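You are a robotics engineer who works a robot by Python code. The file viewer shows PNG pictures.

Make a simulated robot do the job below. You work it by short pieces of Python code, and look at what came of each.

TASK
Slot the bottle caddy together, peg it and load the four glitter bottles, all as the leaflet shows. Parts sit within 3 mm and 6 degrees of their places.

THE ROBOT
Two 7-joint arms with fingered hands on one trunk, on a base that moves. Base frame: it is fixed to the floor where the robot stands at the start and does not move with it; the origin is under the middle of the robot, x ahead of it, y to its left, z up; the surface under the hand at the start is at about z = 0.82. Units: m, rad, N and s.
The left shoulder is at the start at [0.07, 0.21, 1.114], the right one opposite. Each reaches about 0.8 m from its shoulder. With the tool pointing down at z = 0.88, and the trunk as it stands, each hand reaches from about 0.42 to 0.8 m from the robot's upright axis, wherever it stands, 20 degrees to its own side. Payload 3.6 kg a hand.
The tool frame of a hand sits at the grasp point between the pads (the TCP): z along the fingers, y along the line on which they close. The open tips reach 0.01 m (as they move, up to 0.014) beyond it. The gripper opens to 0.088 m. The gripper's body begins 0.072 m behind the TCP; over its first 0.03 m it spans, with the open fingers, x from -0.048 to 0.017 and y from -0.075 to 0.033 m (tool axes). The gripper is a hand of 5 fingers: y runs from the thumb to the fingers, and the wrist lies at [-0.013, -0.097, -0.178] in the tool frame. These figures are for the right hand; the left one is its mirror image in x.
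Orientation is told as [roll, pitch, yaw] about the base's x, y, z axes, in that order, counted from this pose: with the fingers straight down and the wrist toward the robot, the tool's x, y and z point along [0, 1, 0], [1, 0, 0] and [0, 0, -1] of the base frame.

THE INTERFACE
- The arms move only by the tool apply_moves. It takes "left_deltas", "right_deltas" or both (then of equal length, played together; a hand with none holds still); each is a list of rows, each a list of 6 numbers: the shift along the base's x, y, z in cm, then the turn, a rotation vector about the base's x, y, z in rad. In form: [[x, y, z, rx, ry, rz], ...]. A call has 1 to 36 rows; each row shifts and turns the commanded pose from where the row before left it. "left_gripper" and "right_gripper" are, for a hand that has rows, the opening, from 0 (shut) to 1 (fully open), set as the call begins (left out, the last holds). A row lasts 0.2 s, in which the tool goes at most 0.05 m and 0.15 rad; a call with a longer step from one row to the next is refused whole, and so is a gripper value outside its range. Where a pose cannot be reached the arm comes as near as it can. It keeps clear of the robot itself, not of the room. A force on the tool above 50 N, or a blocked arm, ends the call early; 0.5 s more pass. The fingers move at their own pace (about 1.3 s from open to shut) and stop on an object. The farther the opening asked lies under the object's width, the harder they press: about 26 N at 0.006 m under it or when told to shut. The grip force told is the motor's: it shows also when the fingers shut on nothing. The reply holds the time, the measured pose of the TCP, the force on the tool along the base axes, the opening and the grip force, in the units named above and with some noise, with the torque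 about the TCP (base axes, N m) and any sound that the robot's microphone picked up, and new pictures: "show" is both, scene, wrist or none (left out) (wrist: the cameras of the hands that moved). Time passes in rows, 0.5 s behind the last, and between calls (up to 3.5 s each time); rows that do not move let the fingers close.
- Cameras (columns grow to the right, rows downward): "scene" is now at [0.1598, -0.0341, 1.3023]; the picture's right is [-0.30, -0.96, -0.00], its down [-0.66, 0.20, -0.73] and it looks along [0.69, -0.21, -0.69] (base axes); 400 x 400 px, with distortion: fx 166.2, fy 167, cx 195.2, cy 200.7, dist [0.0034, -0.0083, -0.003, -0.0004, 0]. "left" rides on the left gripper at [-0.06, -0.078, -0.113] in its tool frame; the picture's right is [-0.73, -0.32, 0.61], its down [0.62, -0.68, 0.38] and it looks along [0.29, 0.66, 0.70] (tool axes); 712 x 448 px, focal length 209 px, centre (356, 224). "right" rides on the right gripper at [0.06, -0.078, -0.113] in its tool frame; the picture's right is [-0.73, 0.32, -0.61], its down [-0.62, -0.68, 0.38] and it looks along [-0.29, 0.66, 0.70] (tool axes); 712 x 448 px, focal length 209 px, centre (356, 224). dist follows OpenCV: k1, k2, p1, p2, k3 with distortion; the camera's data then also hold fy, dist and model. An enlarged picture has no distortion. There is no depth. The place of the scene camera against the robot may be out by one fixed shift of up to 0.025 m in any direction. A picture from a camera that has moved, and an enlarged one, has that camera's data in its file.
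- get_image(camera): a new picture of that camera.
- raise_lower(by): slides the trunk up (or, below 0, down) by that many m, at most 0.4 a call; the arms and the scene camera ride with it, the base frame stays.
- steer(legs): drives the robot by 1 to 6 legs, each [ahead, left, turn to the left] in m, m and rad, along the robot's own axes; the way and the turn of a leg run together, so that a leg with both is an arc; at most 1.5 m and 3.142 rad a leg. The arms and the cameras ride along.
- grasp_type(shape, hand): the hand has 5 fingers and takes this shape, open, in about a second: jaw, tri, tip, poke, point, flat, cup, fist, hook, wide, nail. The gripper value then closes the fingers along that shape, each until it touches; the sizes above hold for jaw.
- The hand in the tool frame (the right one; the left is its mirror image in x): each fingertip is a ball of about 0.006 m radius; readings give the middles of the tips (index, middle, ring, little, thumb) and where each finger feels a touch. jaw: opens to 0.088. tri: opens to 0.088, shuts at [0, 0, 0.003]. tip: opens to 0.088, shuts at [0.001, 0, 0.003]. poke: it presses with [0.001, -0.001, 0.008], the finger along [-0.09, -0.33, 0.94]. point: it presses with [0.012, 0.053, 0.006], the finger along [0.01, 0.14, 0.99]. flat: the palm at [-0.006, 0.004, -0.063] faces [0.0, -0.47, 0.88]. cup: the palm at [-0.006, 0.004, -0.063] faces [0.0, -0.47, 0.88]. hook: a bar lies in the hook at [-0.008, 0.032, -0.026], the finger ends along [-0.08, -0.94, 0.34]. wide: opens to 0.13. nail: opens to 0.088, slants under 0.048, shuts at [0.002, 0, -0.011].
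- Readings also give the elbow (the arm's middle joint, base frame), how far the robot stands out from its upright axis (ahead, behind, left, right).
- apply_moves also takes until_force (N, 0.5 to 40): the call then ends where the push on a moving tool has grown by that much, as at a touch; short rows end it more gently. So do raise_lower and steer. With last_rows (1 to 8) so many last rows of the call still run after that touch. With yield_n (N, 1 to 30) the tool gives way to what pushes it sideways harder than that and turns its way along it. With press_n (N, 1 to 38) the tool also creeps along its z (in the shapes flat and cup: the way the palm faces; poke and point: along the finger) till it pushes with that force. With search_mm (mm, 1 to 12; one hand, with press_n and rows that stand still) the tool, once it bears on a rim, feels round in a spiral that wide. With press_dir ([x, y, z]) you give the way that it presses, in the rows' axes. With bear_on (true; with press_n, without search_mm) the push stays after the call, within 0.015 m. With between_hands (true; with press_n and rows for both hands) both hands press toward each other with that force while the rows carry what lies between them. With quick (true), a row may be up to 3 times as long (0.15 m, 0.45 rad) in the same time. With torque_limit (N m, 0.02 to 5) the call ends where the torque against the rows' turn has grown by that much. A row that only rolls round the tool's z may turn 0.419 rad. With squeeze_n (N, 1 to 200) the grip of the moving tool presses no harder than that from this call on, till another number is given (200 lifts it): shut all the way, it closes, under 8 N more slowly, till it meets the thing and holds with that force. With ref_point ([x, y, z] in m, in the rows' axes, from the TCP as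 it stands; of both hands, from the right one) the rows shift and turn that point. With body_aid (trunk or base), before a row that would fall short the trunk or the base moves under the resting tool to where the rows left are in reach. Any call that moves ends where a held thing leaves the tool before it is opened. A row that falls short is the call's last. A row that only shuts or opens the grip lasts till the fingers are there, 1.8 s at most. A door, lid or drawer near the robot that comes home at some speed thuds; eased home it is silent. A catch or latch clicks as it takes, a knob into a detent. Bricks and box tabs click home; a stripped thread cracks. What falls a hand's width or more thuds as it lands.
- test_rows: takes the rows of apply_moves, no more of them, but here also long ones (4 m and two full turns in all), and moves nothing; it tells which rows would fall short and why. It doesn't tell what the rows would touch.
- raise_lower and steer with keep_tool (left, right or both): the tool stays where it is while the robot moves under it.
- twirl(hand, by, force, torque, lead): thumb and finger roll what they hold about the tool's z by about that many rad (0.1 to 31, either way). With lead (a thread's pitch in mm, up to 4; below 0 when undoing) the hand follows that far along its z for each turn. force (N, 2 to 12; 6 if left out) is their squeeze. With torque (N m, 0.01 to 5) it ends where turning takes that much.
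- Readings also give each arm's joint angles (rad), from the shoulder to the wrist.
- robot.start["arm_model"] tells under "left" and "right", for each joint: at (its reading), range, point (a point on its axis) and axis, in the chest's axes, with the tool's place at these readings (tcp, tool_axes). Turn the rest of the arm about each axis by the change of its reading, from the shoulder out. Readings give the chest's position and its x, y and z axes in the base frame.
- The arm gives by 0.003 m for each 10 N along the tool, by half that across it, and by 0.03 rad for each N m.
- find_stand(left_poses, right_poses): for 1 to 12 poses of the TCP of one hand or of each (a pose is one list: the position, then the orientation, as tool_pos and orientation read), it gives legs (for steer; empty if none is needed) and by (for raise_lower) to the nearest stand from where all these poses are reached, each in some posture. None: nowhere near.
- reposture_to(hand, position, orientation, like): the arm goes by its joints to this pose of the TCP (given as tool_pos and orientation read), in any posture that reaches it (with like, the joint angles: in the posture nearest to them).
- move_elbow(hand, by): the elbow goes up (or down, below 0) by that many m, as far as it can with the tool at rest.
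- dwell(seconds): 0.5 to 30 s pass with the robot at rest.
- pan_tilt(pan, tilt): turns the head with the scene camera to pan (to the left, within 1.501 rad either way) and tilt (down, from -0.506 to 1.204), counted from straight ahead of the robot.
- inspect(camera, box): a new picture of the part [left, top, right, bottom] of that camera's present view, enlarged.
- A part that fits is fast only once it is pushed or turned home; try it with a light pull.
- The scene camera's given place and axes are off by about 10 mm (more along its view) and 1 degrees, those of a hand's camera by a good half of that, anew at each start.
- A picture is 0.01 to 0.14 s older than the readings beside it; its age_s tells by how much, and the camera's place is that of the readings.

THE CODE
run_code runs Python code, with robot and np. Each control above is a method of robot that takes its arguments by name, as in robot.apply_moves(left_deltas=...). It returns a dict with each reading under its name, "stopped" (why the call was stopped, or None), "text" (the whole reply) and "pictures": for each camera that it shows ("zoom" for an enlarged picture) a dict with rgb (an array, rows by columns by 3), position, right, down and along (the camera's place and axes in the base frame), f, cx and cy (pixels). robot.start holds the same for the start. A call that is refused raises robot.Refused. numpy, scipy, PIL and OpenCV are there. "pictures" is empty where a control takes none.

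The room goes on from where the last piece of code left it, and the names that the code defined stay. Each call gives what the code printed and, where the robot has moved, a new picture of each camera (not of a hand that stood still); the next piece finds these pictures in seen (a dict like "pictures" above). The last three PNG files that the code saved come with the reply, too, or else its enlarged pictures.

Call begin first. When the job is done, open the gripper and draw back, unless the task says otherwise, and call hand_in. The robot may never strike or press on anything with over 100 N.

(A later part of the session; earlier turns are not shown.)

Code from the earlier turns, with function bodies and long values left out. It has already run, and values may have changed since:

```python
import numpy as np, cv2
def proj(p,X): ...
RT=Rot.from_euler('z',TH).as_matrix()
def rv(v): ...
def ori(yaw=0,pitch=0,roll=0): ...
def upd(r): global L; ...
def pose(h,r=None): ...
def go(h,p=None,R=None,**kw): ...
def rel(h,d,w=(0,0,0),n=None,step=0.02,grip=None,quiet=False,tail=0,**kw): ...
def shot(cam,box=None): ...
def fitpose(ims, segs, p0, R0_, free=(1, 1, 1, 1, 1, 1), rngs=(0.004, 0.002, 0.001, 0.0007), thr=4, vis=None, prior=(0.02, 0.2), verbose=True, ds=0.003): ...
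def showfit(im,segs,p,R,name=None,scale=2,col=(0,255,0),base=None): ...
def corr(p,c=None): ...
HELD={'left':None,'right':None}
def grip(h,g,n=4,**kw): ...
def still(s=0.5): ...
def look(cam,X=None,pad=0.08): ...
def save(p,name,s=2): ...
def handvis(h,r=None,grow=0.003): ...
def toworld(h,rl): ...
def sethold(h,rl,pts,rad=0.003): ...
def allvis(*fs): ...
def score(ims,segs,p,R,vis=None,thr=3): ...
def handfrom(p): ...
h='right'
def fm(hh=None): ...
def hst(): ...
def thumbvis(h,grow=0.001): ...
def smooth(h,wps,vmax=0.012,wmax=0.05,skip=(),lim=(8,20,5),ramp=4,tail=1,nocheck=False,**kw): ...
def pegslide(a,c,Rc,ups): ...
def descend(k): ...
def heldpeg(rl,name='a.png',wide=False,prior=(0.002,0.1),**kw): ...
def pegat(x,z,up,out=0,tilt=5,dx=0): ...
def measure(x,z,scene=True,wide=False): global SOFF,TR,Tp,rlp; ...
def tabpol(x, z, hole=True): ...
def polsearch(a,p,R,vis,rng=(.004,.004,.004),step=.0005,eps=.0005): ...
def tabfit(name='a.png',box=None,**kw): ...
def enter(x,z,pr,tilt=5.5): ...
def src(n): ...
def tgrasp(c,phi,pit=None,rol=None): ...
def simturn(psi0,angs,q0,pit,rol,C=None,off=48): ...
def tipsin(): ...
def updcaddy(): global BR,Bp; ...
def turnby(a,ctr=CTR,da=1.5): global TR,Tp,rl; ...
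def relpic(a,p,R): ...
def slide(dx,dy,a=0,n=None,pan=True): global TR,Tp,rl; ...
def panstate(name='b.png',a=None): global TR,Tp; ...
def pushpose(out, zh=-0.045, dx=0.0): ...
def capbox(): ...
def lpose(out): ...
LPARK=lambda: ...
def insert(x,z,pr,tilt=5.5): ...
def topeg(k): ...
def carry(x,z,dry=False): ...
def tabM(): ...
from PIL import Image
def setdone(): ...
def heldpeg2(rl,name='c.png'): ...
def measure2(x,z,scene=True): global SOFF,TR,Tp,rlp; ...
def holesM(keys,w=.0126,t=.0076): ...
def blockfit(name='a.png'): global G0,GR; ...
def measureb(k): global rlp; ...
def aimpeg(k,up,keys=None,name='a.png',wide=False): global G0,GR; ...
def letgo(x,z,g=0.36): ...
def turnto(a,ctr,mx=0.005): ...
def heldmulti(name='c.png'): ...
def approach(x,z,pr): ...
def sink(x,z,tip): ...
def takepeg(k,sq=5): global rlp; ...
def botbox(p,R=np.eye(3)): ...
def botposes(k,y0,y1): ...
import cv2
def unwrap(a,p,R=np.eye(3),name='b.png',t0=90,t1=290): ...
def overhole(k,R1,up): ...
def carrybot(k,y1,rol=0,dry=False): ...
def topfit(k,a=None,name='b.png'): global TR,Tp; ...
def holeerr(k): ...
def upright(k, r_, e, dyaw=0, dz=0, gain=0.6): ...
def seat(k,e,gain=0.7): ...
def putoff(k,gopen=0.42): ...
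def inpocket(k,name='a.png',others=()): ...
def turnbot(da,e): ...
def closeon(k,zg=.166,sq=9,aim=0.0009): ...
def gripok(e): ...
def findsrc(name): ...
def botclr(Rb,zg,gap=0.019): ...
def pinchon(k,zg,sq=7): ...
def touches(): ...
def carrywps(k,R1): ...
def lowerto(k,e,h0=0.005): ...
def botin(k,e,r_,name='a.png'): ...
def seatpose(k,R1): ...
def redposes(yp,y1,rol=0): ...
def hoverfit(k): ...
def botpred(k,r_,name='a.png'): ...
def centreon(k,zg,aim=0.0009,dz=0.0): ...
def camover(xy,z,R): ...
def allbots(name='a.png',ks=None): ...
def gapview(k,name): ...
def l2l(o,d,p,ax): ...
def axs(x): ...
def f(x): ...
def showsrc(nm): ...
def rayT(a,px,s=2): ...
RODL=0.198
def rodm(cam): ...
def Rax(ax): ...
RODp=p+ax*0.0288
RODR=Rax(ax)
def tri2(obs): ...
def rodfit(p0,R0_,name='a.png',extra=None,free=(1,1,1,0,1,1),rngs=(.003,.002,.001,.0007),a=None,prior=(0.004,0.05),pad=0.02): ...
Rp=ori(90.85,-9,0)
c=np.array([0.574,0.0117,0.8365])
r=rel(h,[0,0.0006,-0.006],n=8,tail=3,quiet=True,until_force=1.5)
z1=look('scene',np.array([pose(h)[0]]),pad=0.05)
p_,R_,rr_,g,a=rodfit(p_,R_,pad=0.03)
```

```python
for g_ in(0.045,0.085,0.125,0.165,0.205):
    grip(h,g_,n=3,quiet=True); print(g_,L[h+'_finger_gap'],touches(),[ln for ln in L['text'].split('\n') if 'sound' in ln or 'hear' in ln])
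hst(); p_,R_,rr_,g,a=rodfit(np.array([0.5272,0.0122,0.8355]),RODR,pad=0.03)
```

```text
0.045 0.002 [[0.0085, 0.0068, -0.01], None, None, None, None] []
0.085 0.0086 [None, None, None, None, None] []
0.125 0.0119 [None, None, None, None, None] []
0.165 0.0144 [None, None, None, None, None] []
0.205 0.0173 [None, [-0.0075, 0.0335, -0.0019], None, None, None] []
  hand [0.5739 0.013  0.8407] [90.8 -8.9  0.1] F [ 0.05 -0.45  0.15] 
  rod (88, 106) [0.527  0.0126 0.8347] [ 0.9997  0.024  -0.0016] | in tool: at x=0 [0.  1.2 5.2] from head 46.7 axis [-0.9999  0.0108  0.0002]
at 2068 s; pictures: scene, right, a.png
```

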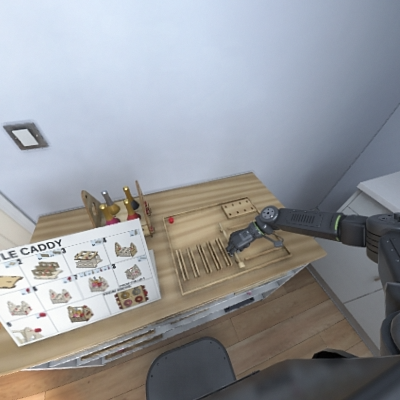

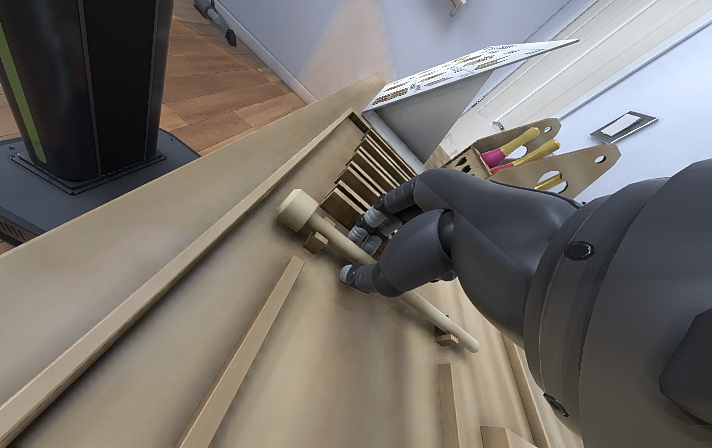

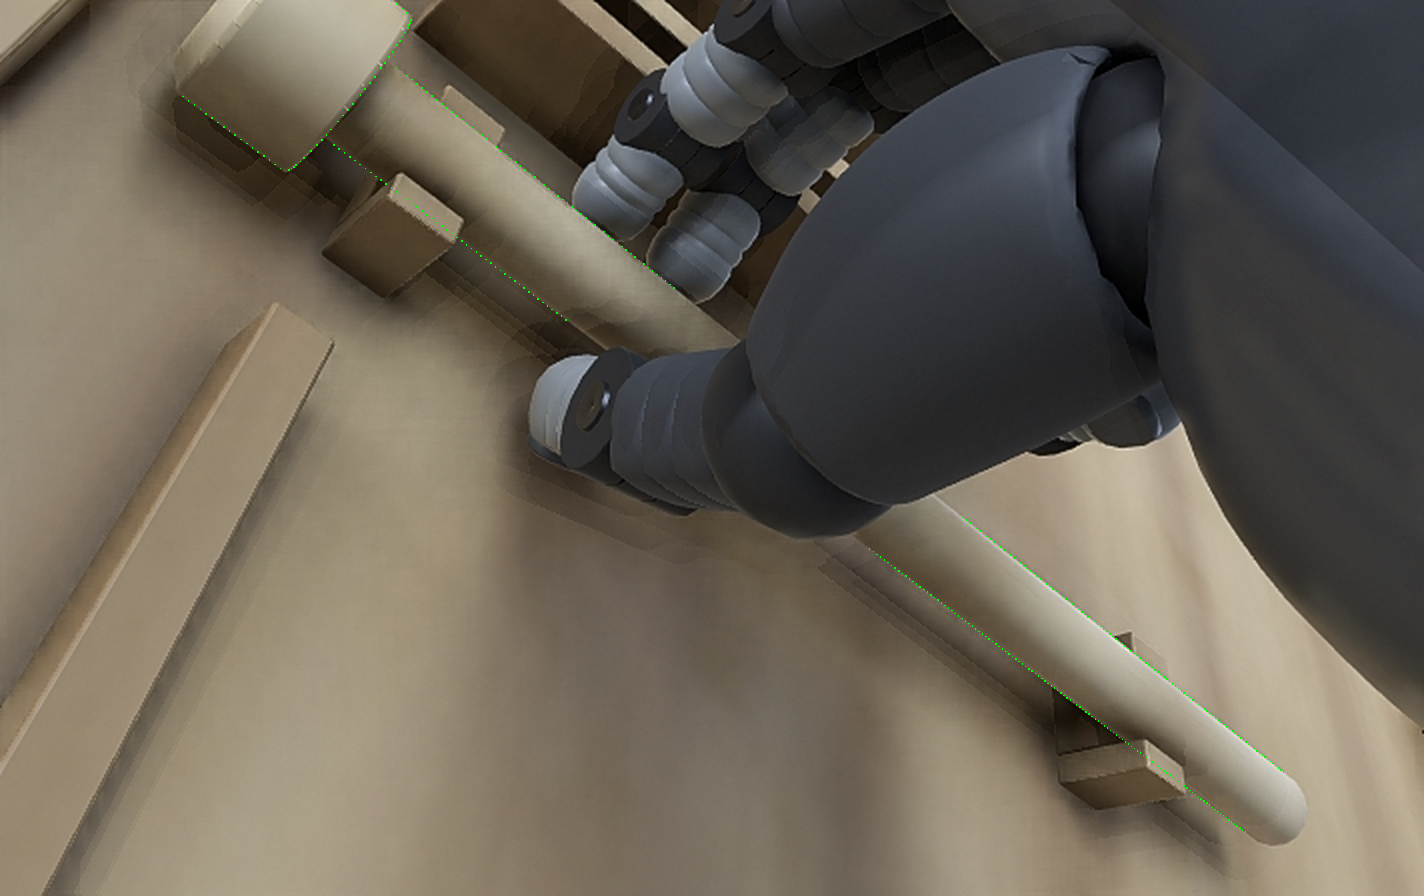

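```python
def touchavg(n=6):
    A=[];B=[];F=[]
    for i in range(n):
        still(0.5); A.append([t if t is not None else [np.nan]*3 for t in touches()]); B.append(L[h+'_fingertips']); F.append(fm())
    import warnings
    with warnings.catch_warnings():
        warnings.simplefilter('ignore'); A=np.nanmean(np.array(A,float),0)*1000
    B=np.mean(B,0)*1000
    for i in(0,1,4): print('  finger',i,'touch',A[i].round(1),'tip',B[i].round(1))
    print('  F',np.mean(F,0).round(2),'gap',L[h+'_finger_gap'],'gf',L[h+'_gripper_force']); return A,B
rel(h,[0,-0.0005,0.0025],n=2,tail=3,quiet=True); hst(); p_,R_,rr_,g,a=rodfit(p_,R_,'b.png',pad=0.03)
grip(h,0.0,n=9,squeeze_n=3,quiet=True); hst(); touchavg(); p_,R_,rr_,g,a=rodfit(p_,R_,pad=0.03)
```

```text
hand [0.5738 0.0115 0.8429] [90.8 -8.9  0.2] F [-0.19 -0.25 -0.04] 
  rod (79, 98) [0.5285 0.0127 0.8355] [0.9998 0.0223 0.0008] | in tool: at x=0 [0.  1.4 7.3] from head 46.2 axis [-0.9999  0.01   -0.0009]
  hand [0.5737 0.0116 0.8431] [90.8 -8.9  0.1] F [-0.03  0.1   0.23] 
  finger 0 touch [8.  5.2 2.8] tip [7.8 9.5 3.4]
  finger 1 touch [-7.9  4.9  2.7] tip [-8.5 10.   3.5]
  finger 4 touch [-0.3 -6.8  3. ] tip [ -0.4 -11.5   2.3]
  F [ 0.06 -0.04 -0.07] gap 0.0078 gf 2.7
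  rod (74, 95) [0.5287 0.0119 0.8359] [ 0.9996  0.0269 -0.0033] | in tool: at x=0 [0.  0.6 7.1] from head 46.0 axis [-0.9999  0.014   0.0039]
at 2075 s; pictures: scene, right, b.png, a.png
```

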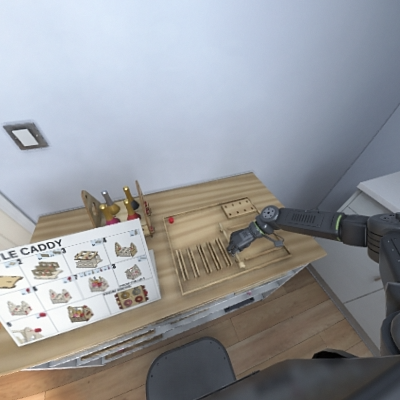

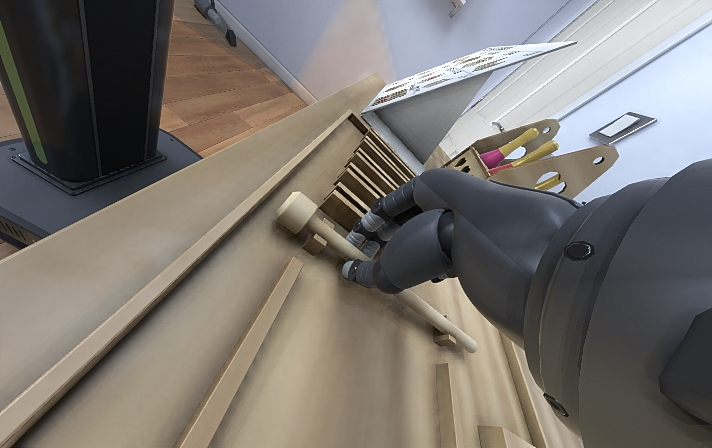

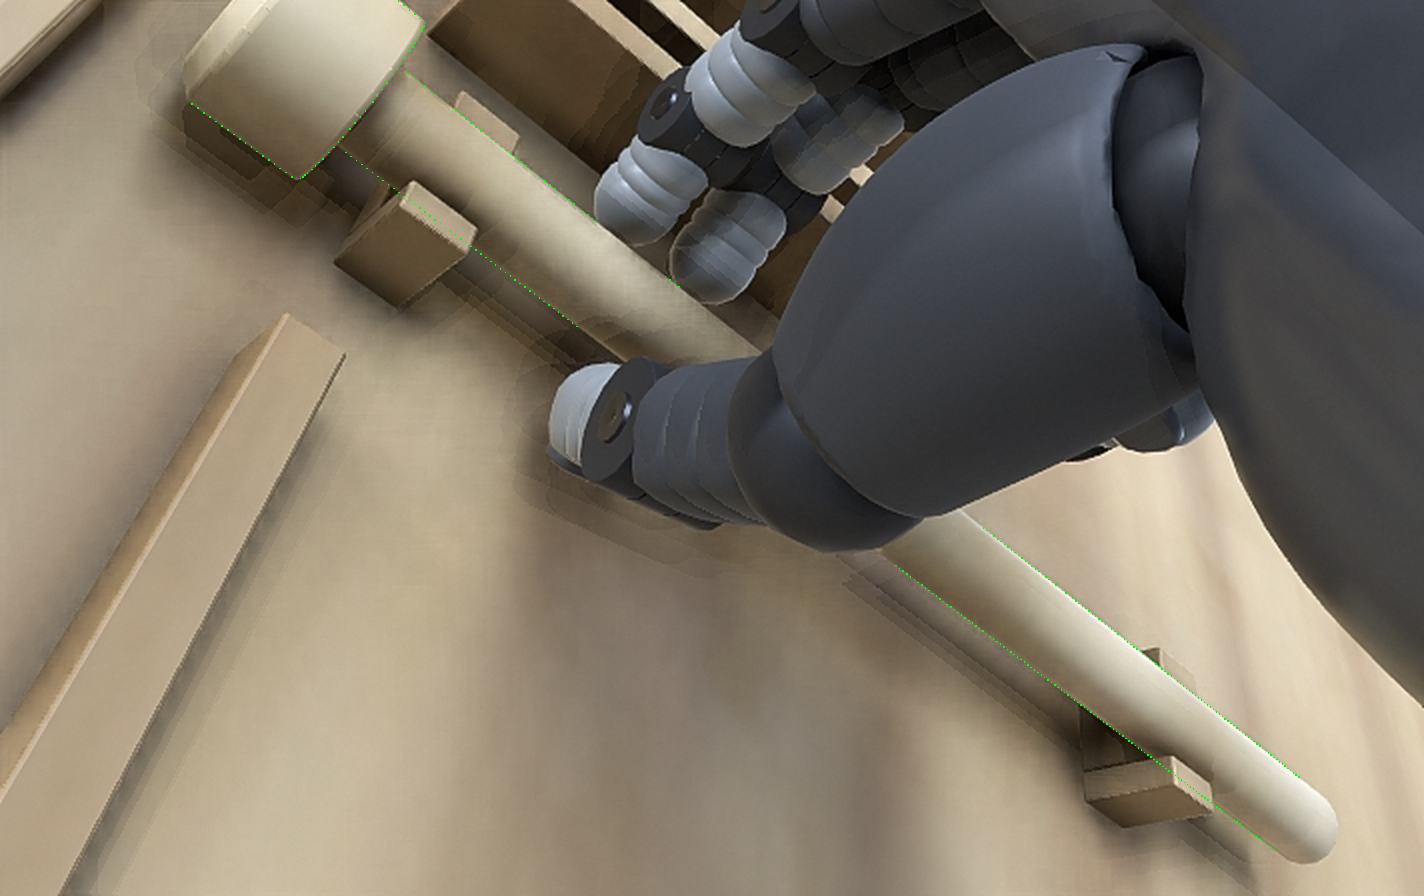

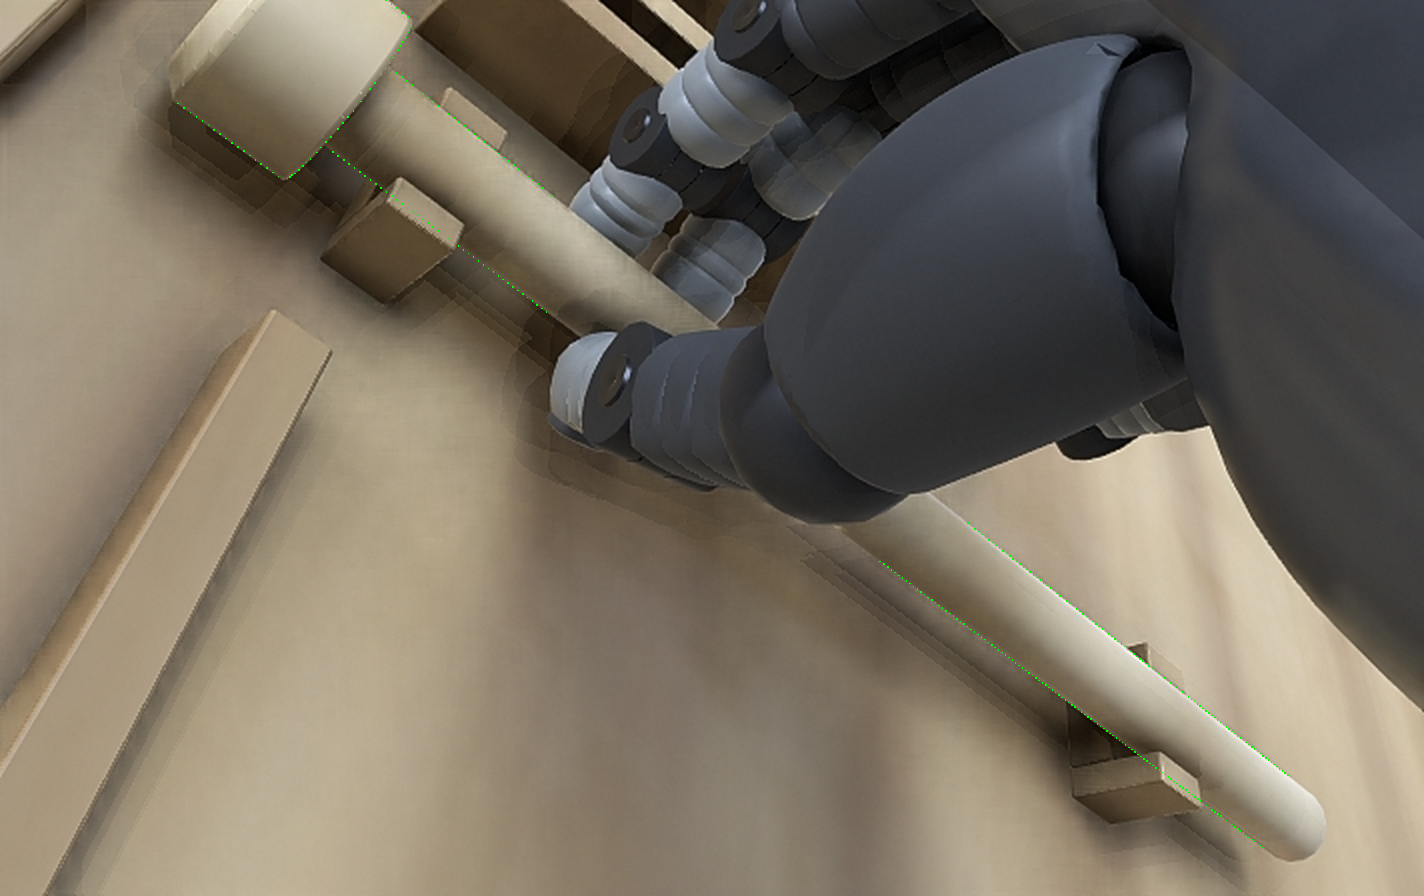

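```python
grip(h,0.0,n=3,squeeze_n=5,quiet=True); touchavg(3); p_,R_,rr_,g,a=rodfit(p_,R_,'b.png',pad=0.03)
rel(h,[0,0,0.004],n=4,tail=3,quiet=True); hst(); touchavg(4); p_,R_,rr_,g,a=rodfit(*toworld(h,rr_),pad=0.03)
```

```text
finger 0 touch [6.9 4.8 3. ] tip [7.7 9.2 4.9]
  finger 1 touch [-6.8  4.7  3. ] tip [-7.1  9.1  4.3]
  finger 4 touch [-0.  -7.3  2.7] tip [  0.3 -12.    2.9]
  F [-0.09  0.02  0.03] gap 0.0059 gf 5.5
  rod (75, 94) [0.5287 0.0119 0.8354] [0.9996 0.0279 0.0017] | in tool: at x=0 [0.  0.5 7.4] from head 46.0 axis [-0.9999  0.0158 -0.001 ]
  hand [0.5745 0.0116 0.8459] [90.7 -9.1  0.2] F [-0.15  0.38 -0.21] 
  finger 0 touch [7.3 4.1 3.1] tip [6.9 8.2 3.4]
  finger 1 touch [-7.   4.6  3. ] tip [-7.5  8.7  3.8]
  finger 4 touch [ 0.  -7.1  2.9] tip [ -0.3 -12.4   3.6]
  F [-0.09 -0.04 -0.19] gap 0.0055 gf 5.2
  rod (84, 95) [0.5278 0.0111 0.8399] [ 0.9995  0.0278 -0.0123] | in tool: at x=0 [ 0.  -0.2  6.9] from head 46.2 axis [-0.9998  0.0132  0.0121]
at 2081 s; pictures: scene, right, b.png, a.png
```

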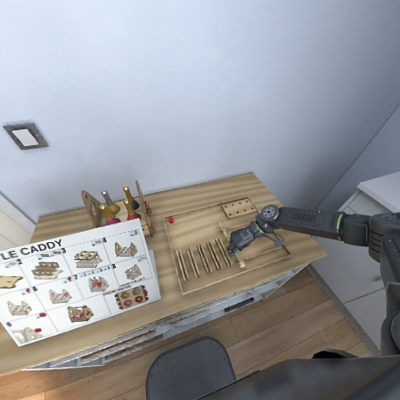

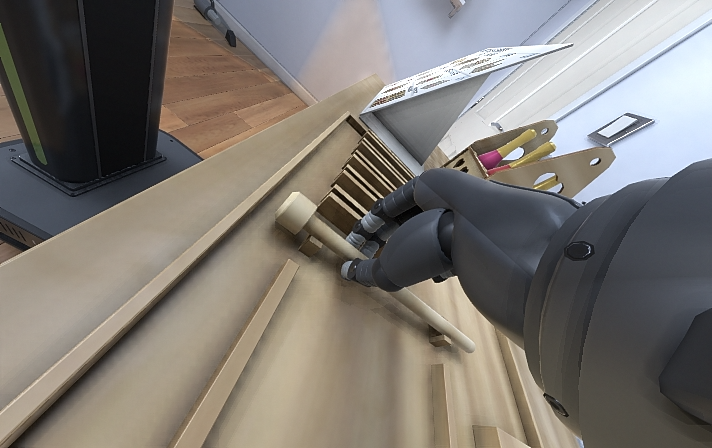

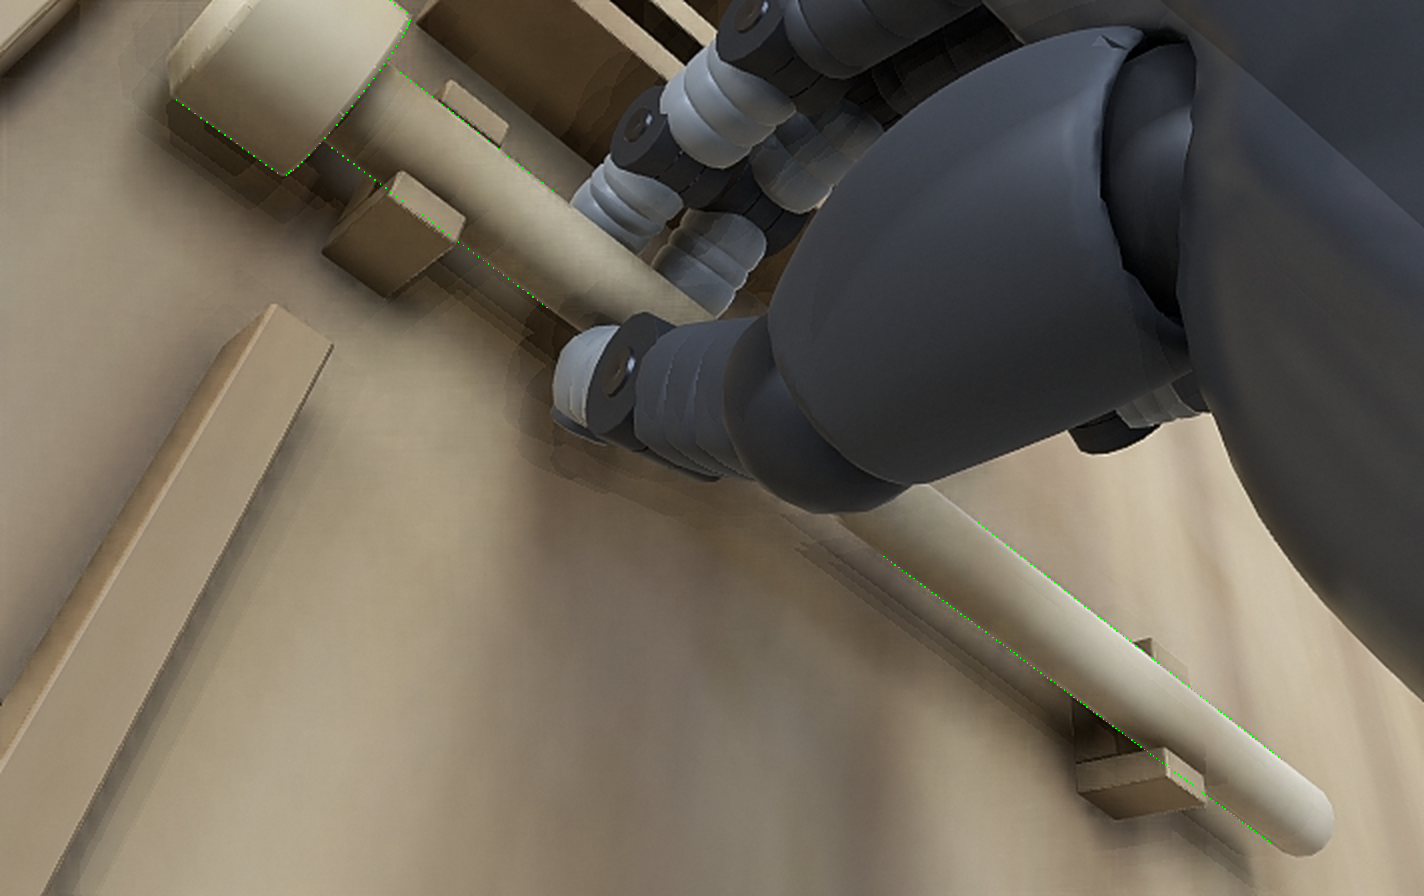

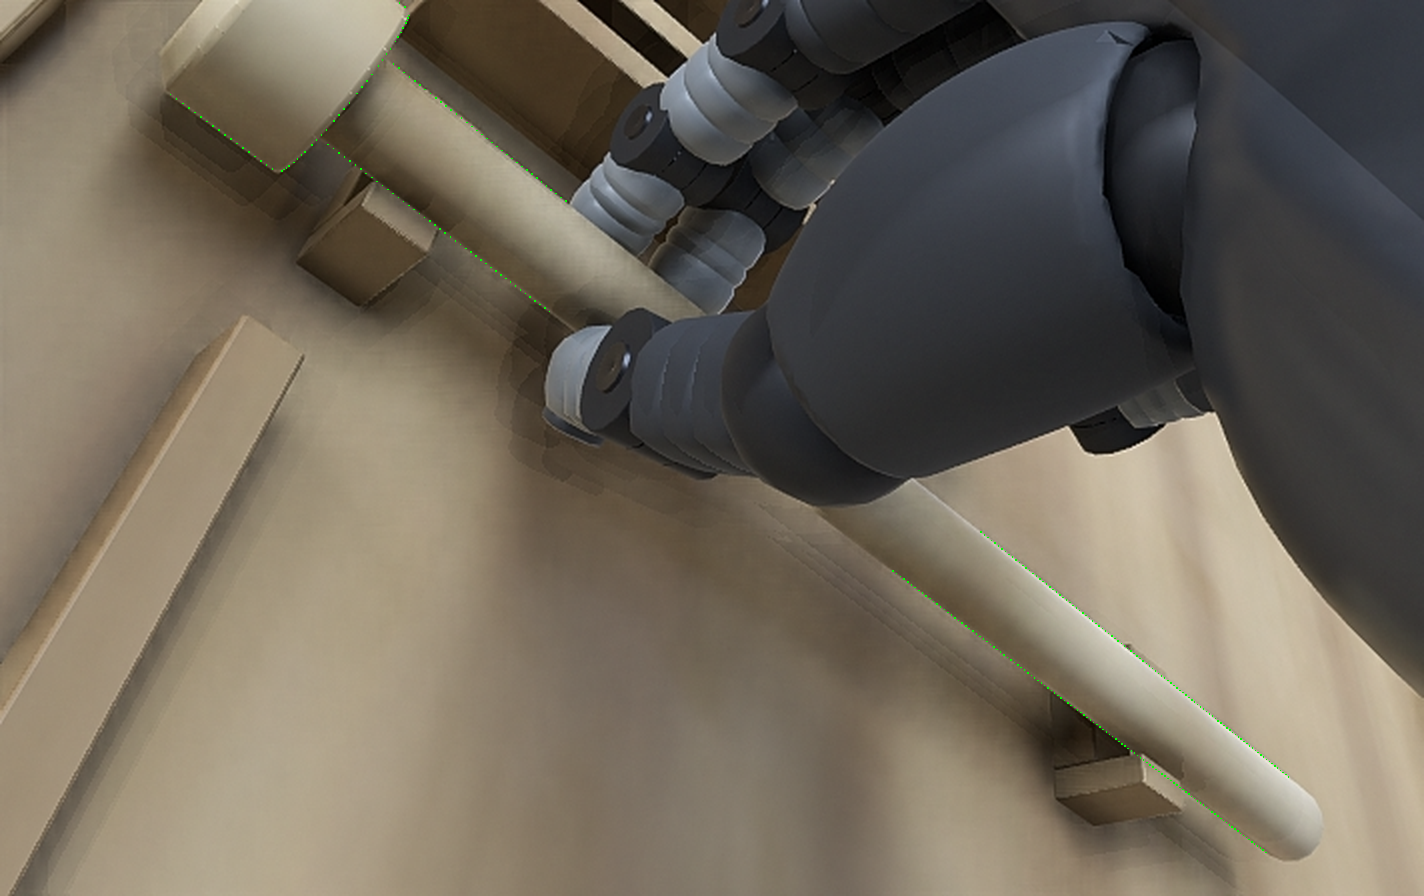

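```python
rel(h,[0,0,0.006],n=4,tail=3,quiet=True); hst(); p_,R_,rr_,g,a=rodfit(*toworld(h,rr_),None,pad=0.03)
for i in range(2):
    still(12); touchavg(3); p_,R_,rr_,g,a=rodfit(*toworld(h,rr_),pad=0.03)
for d in([0.004,0,0.003],[-0.004,0,-0.003],[0,0.002,0.003],[0,-0.002,-0.002]): rel(h,d,n=1,tail=1,quiet=True)
touchavg(3); p_,R_,rr_,g,a=rodfit(*toworld(h,rr_),pad=0.03)
```

```text
hand [0.5733 0.0104 0.8517] [90.8 -9.1  0.1] F [ 0.42 -0.06  0.11] 
  rod (83, 90) [0.5288 0.0113 0.8464] [ 0.9997  0.023  -0.0105] | in tool: at x=0 [ 0.  -0.1  7.1] from head 46.2 axis [-0.9999  0.0095  0.0094]
  finger 0 touch [6.5 4.8 2.6] tip [7.5 9.4 3.9]
  finger 1 touch [-7.3  5.7  2.8] tip [-7.   9.8  3.9]
  finger 4 touch [-0.2 -6.8  3.1] tip [ -0.4 -11.2   3. ]
  F [-0.09 -0.19 -0.18] gap 0.005 gf 5.0
  rod (83, 89) [0.529  0.0113 0.8461] [ 0.9989  0.0437 -0.017 ] | in tool: at x=0 [0.  0.9 7.7] from head 46.0 axis [-0.9994  0.029   0.0189]
  finger 0 touch [7.1 5.  2.9] tip [7.  8.7 2.5]
  finger 1 touch [-8.   5.   3.3] tip [-7.8  9.9  3.8]
  finger 4 touch [-0.6 -6.8  3. ] tip [ -0.5 -11.1   3.1]
  F [ 0.02 -0.06 -0.28] gap 0.0055 gf 4.8
  rod (85, 91) [0.5293 0.0118 0.8466] [ 0.9989  0.0336 -0.0335] | in tool: at x=0 [0.  0.9 7.9] from head 45.6 axis [-0.9993  0.0165  0.0336]
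  finger 0 touch [7.9 5.3 3.1] tip [7.5 9.2 3.4]
  finger 1 touch [-6.9  5.2  3.9] tip [-7.3  8.7  3.6]
  finger 4 touch [ 0.3 -6.7  4. ] tip [ -0.4 -11.    3.2]
  F [-0.01 -0.14 -0.03] gap 0.003 gf 4.9
  rod (88, 94) [0.528  0.0113 0.8471] [ 0.9987  0.042  -0.0283] | in tool: at x=0 [0.  0.6 8.1] from head 45.9 axis [-0.9993  0.0235  0.0287]
at 2114 s; pictures: scene, right, a.png
```

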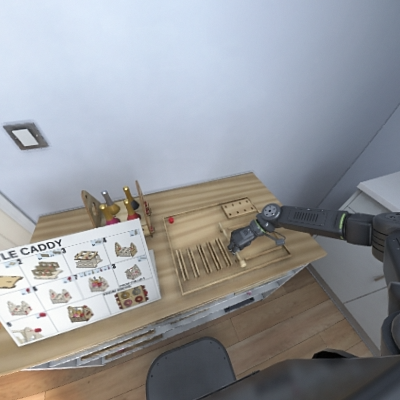

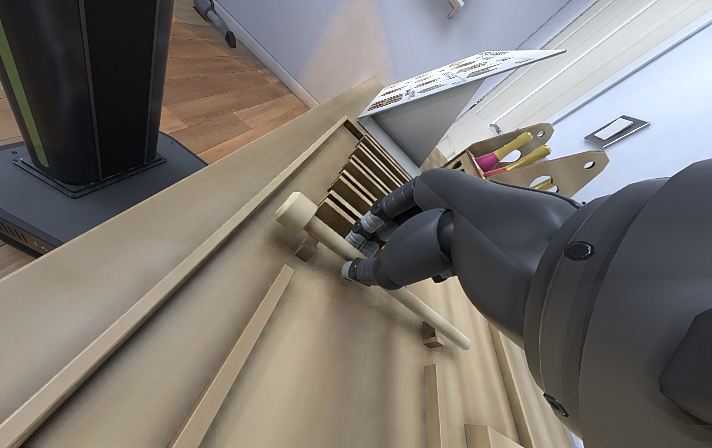

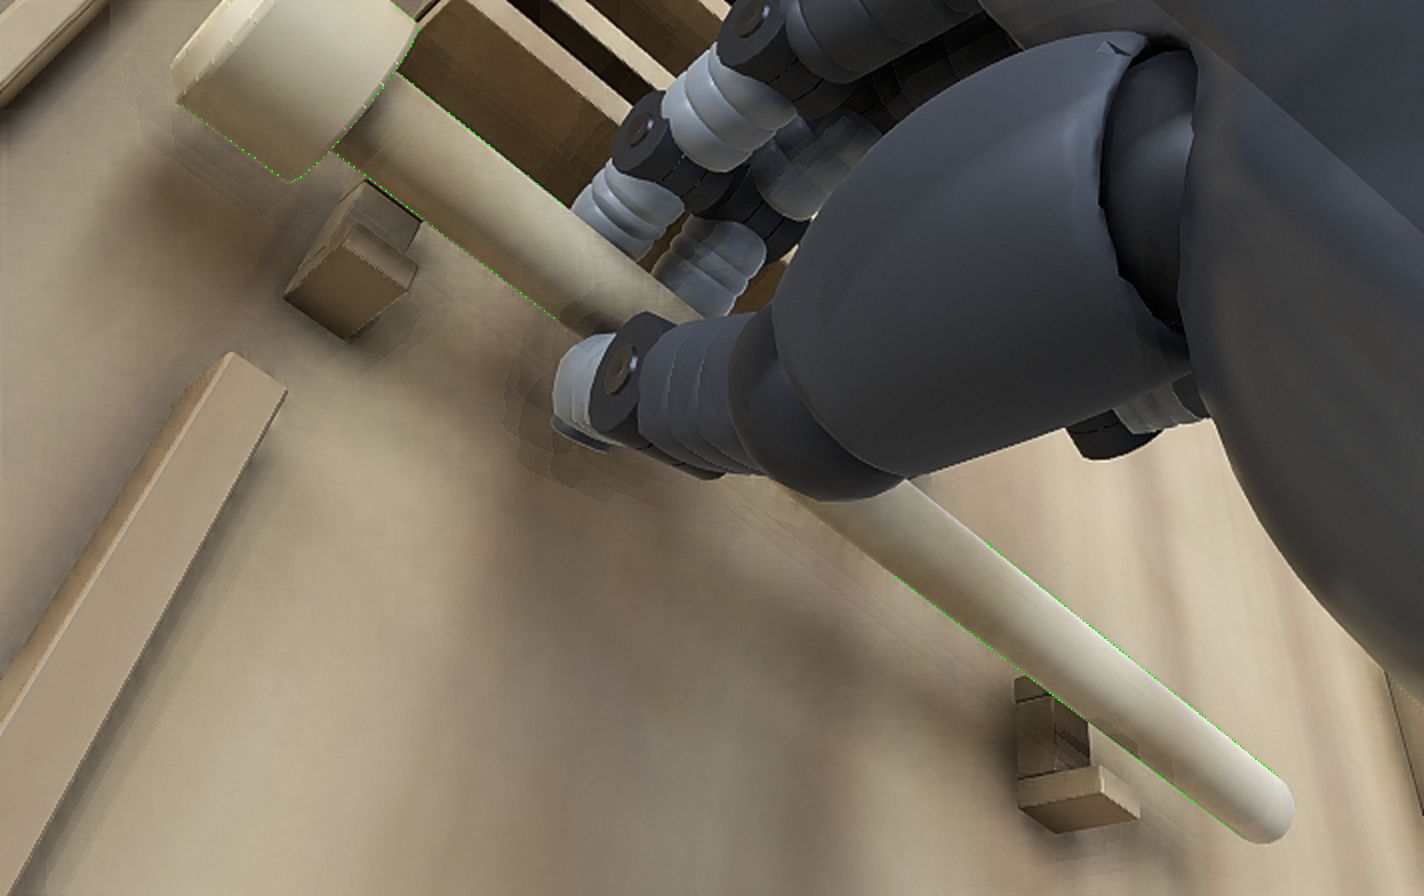

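```python
def box_of(cam,X,pad):
    pc=shot(cam); q=proj(corr(pc),np.array(X)@RT.T); c=q.mean(0); r=pad; return [c[0]-r,c[1]-r,c[0]+r,c[1]+r]
tipw=p_+R_[:,2]*RODL; bx={'st':('scene',box_of('scene',[tipw],17)),'sh':('scene',box_of('scene',[p_],17)),'ht':('right',box_of('right',[tipw],25)),'hh':('right',box_of('right',[p_],30))}
def snaps(): return {k_:shot(c_,b_) for k_,(c_,b_) in bx.items()}
S0=snaps(); still(12); S1=snaps(); still(13); S2=snaps(); touchavg(3)
def g_(a): 
    im=a['rgb']; hh,ww=im.shape[:2]; m=min(hh,ww); im=im[(hh-m)//2:(hh+m)//2,(ww-m)//2:(ww+m)//2]; return cv2.resize(cv2.cvtColor(im,cv2.COLOR_RGB2GRAY),(400,400),interpolation=cv2.INTER_CUBIC)
Image.fromarray(np.vstack([np.hstack([np.dstack([g_(S0[k_]),g_(S1[k_]),g_(S2[k_])]) for k_ in ks]) for ks in(('st','sh'),('ht','hh'))])).save('a.png')
```

```text
finger 0 touch [7.  4.6 3. ] tip [7.1 8.8 3.4]
  finger 1 touch [-7.   5.2  3.3] tip [-7.3  9.8  3.2]
  finger 4 touch [ 0.3 -6.7  3.2] tip [ -1.1 -11.    3.2]
  F [ 0.04  0.05 -0.15] gap 0.0056 gf 4.3
at 2140 s; pictures: scene, a.png
```

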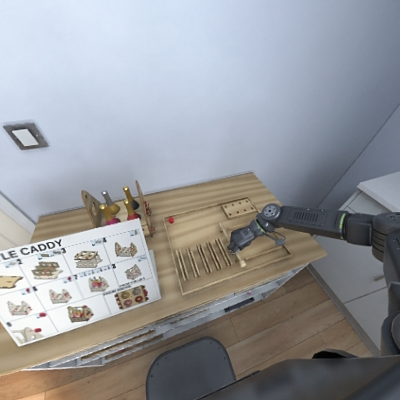

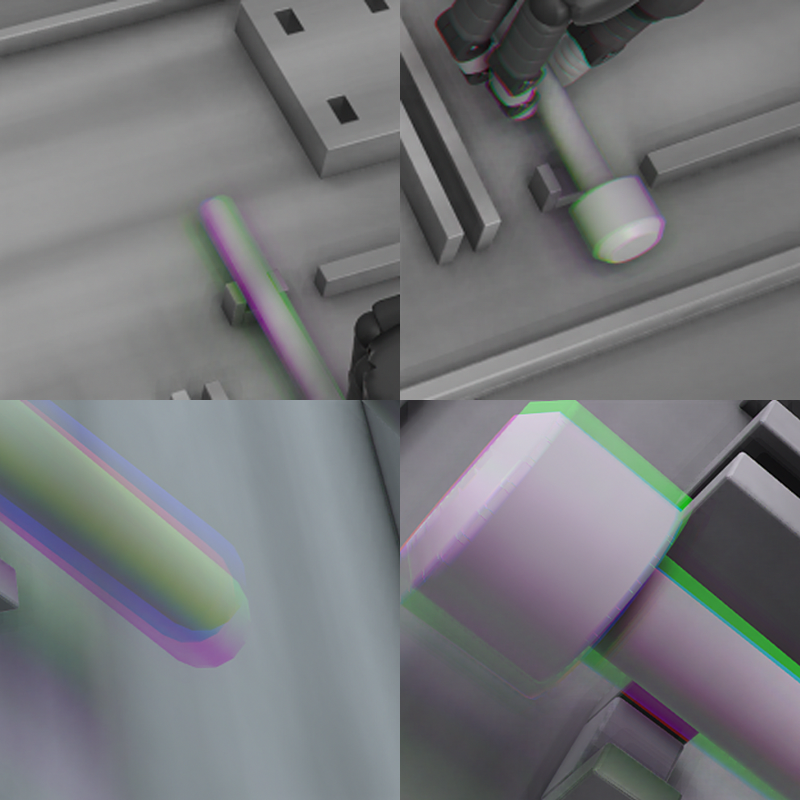

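```python
p_,R_,rr_,g,a=rodfit(*toworld(h,rr_),None,pad=0.03)
RPTS=[[0,0,t] for t in np.arange(-0.012,RODL,0.012)]
sethold(h,rr_,RPTS,rad=0.008); HELD[h][:2,3]=0.014
p0=pose(h)[0]
smooth(h,(p0+[0,0,0.05],None),nocheck=True,vmax=0.008)
smooth(h,[(np.array([0.66,0.04,0.99]),ori(50,-5,0)),(np.array([0.72,0.09,1.08]),ori(3,0,0))],vmax=0.015,wmax=0.07)
touchavg(2); p_,R_,rr_,g,a=rodfit(*toworld(h,rr_),pad=0.03)
print(L.get('head pan'),[ln for ln in L['text'].split('\n') if 'head' in ln])
r=robot.pan_tilt(pan=0.9,tilt=0.7); upd(r); save(r['pictures']['scene'],'b.png',2)
```

```text
rod (88, 94) [0.5276 0.0121 0.8486] [ 0.9983  0.0324 -0.0476] | in tool: at x=0 [0.  1.  7.5] from head 46.2 axis [-0.9989  0.0111  0.0463]
check {'hand': (60, 'rail', 23), 'arm': (196, 'tray'), 'held': (54, 'rail'), 'margin': 0.25, 'err': 0.0, 'q': array([ 1.45,  0.96, -1.54,  1.94,  0.94, -1.16,  1.05])} 
  finger 0 touch [6.8 6.  4.4] tip [7.3 9.1 4.1]
  finger 1 touch [-7.   5.6  4.2] tip [-7.8  9.9  3.7]
  finger 4 touch [ 0.2 -5.8  3.3] tip [ -0.6 -11.3   3.1]
  F [-0.   -0.42 -0.2 ] gap 0.0058 gf 5.2
  rod (16, 102) [0.7166 0.1358 1.0817] [ 0.0514 -0.9983 -0.0278] | in tool: at x=0 [ 0.  -2.9 -0.4] from head 45.5 axis [-0.9996 -0.0036  0.0287]
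None ['robot x, y, heading: [0.2746, 0.2021, -0.424]', 'head pan, tilt: [-0.3, 0.799]']
at 2152 s; pictures: scene, right, a.png, b.png
```

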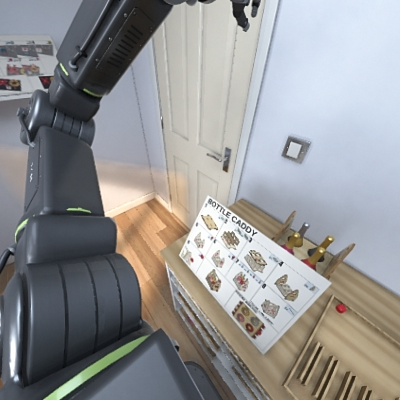

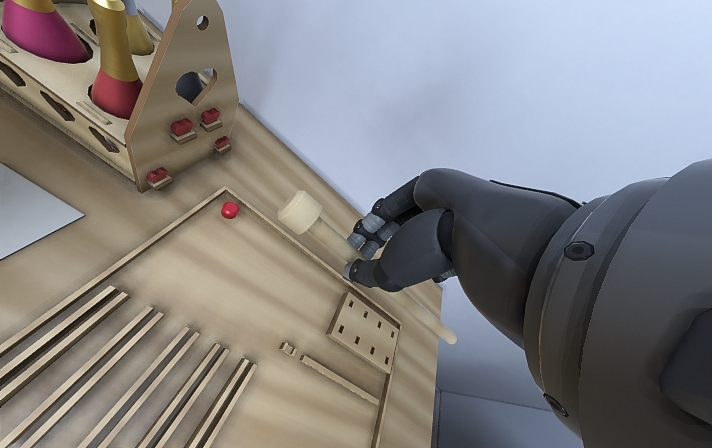

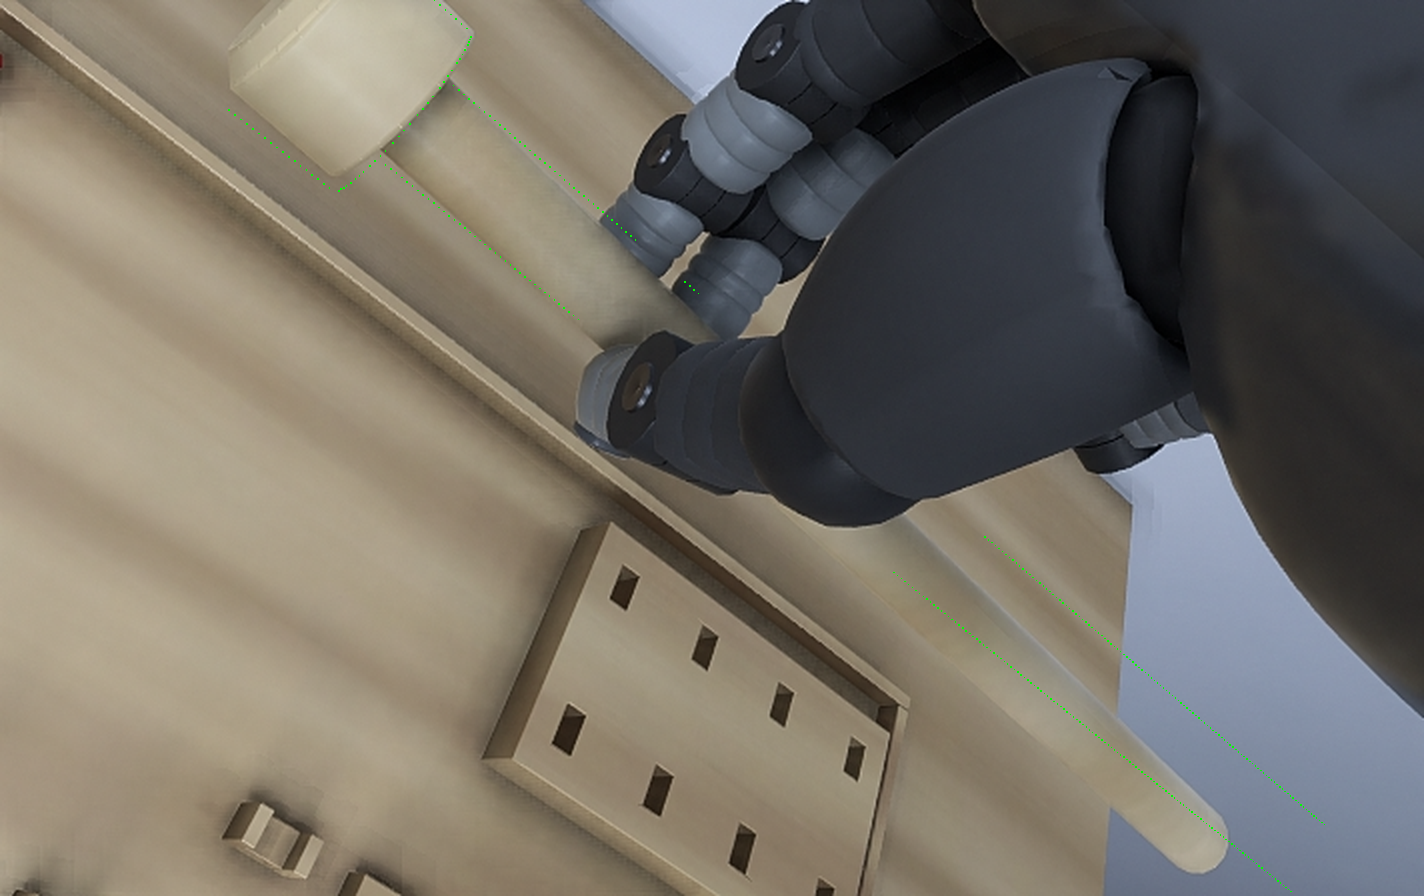

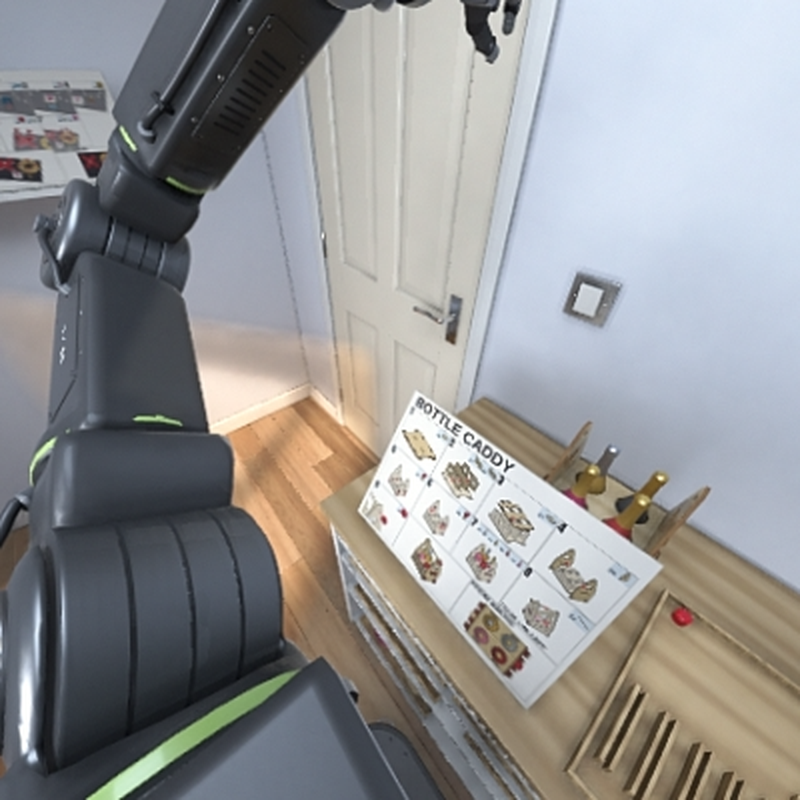

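```python
smooth(h,[(np.array([0.66,0.04,0.94]),ori(50,-5,0)),(np.array([0.574,0.0116,0.885]),ori(90.85,-9,0))],vmax=0.025,wmax=0.11,nocheck=True,ramp=3)
print(touches())
def rodsearch(rl,name='a.png',extra=None,span=0.16):
    a=look(h,np.array([toworld(h,rl)[0]+toworld(h,rl)[1][:,2]*t for t in(-0.025,RODL+0.01)]),pad=0.04) or look(h); hp_,hR_=handfrom(a); vis=allvis(handvis(h),thumbvis(h),*(extra or [])); best=None
    g=rl[0]+rl[1][:,2]*0.046
    for da in np.arange(-0.04,span,0.015):
        R1=rv([0,da,0])@rl[1]; p1=g-R1[:,2]*0.046
        p,R=fitpose([a],rodm,hp_+hR_@p1,hR_@R1,vis=vis,thr=3,ds=0.002,rngs=(.002,.001,.0007),prior=(0.003,0.03),verbose=False); s=score([a],rodm,p,R,vis,3)
        if best is None or s[0]>best[0][0]: best=(s,p,R)
    return rodfit(best[1],best[2],name,extra=extra,a=a,rngs=(.001,.0007))
RR0=(np.array([0.046,0.0005,0.0075]),Rax([-1,0.01,0.03]))
p_,R_,rr_,g,a=rodsearch(RR0)
```

```text
[[0.0073, 0.0051, 0.0017], [-0.0083, 0.0051, 0.0033], None, None, [-0.0001, -0.0066, 0.004]]
  rod (29, 87) [0.5269 0.0068 0.8908] [ 0.956   0.1216 -0.2668] | in tool: at x=0 [0.  1.3 6.6] from head 48.3 axis [-0.9574  0.0669  0.281 ]
at 2157 s; pictures: scene, right, a.png
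```

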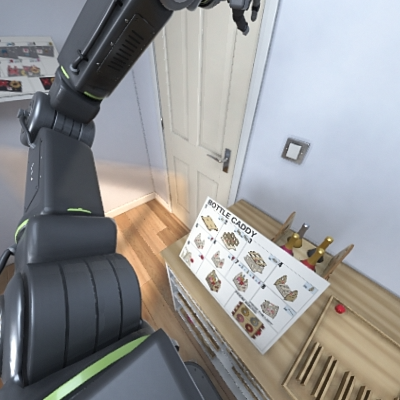

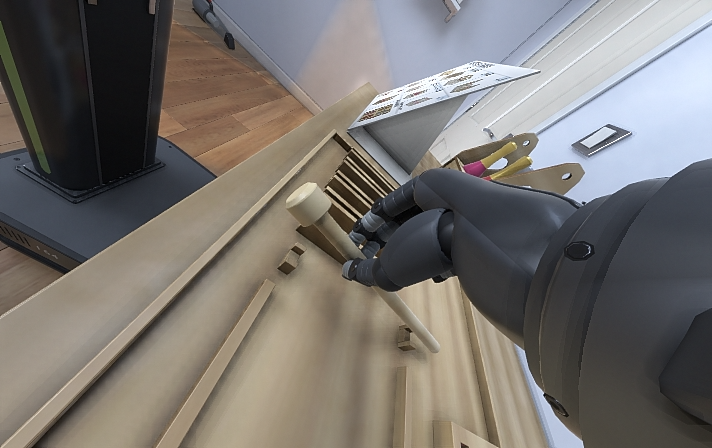

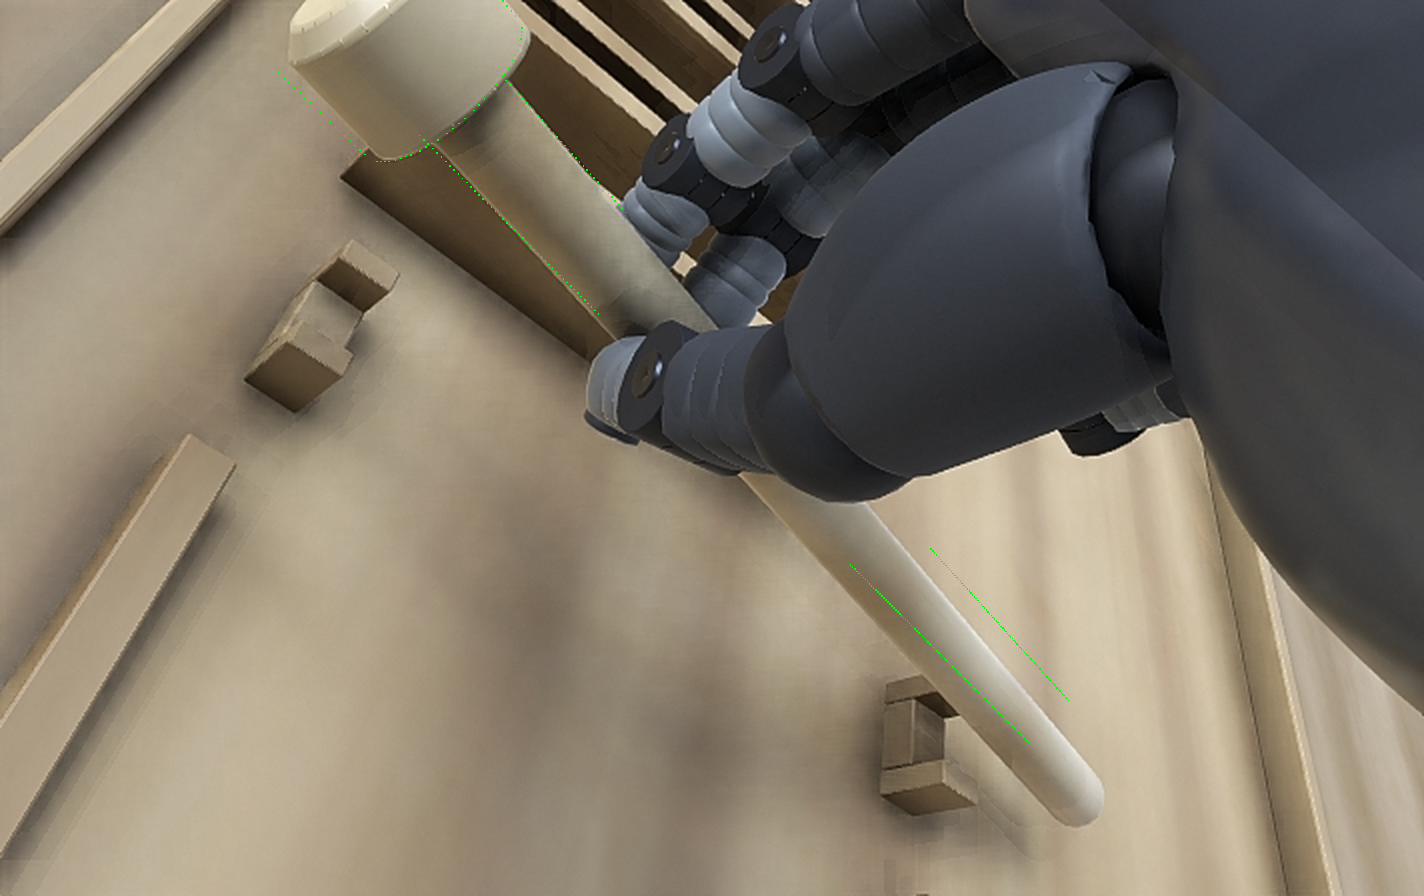

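```python
RR1=(np.array([0.046*0.96,0.0005,0.0065-0.046*0.28]),Rax([-0.96,0.02,0.28]))
p_,R_,rr_,g,a=rodsearch(RR1,span=0.14)
print('tip',p_+R_[:,2]*RODL,'at far rest',p_+R_[:,2]*0.163/R_[0,2],'rest centre',RODp+RODR[:,2]*0.163)
r=robot.pan_tilt(pan=-0.3,tilt=0.8); upd(r); z1=look('scene',np.array([p_,p_+R_[:,2]*RODL]),pad=0.03); showfit(z1,rodm,p_,R_,'b.png')
```

```text
rod (91, 95) [0.5287 0.01   0.8884] [ 0.9694  0.0383 -0.2423] | in tool: at x=0 [0.  0.3 7.1] from head 45.8 axis [-0.9697 -0.0119  0.2441]
tip [0.7207 0.0176 0.8404] at far rest [0.6917 0.0164 0.8476] rest centre [0.6918 0.014  0.8347]
at 2159 s; pictures: scene, a.png, b.png
```

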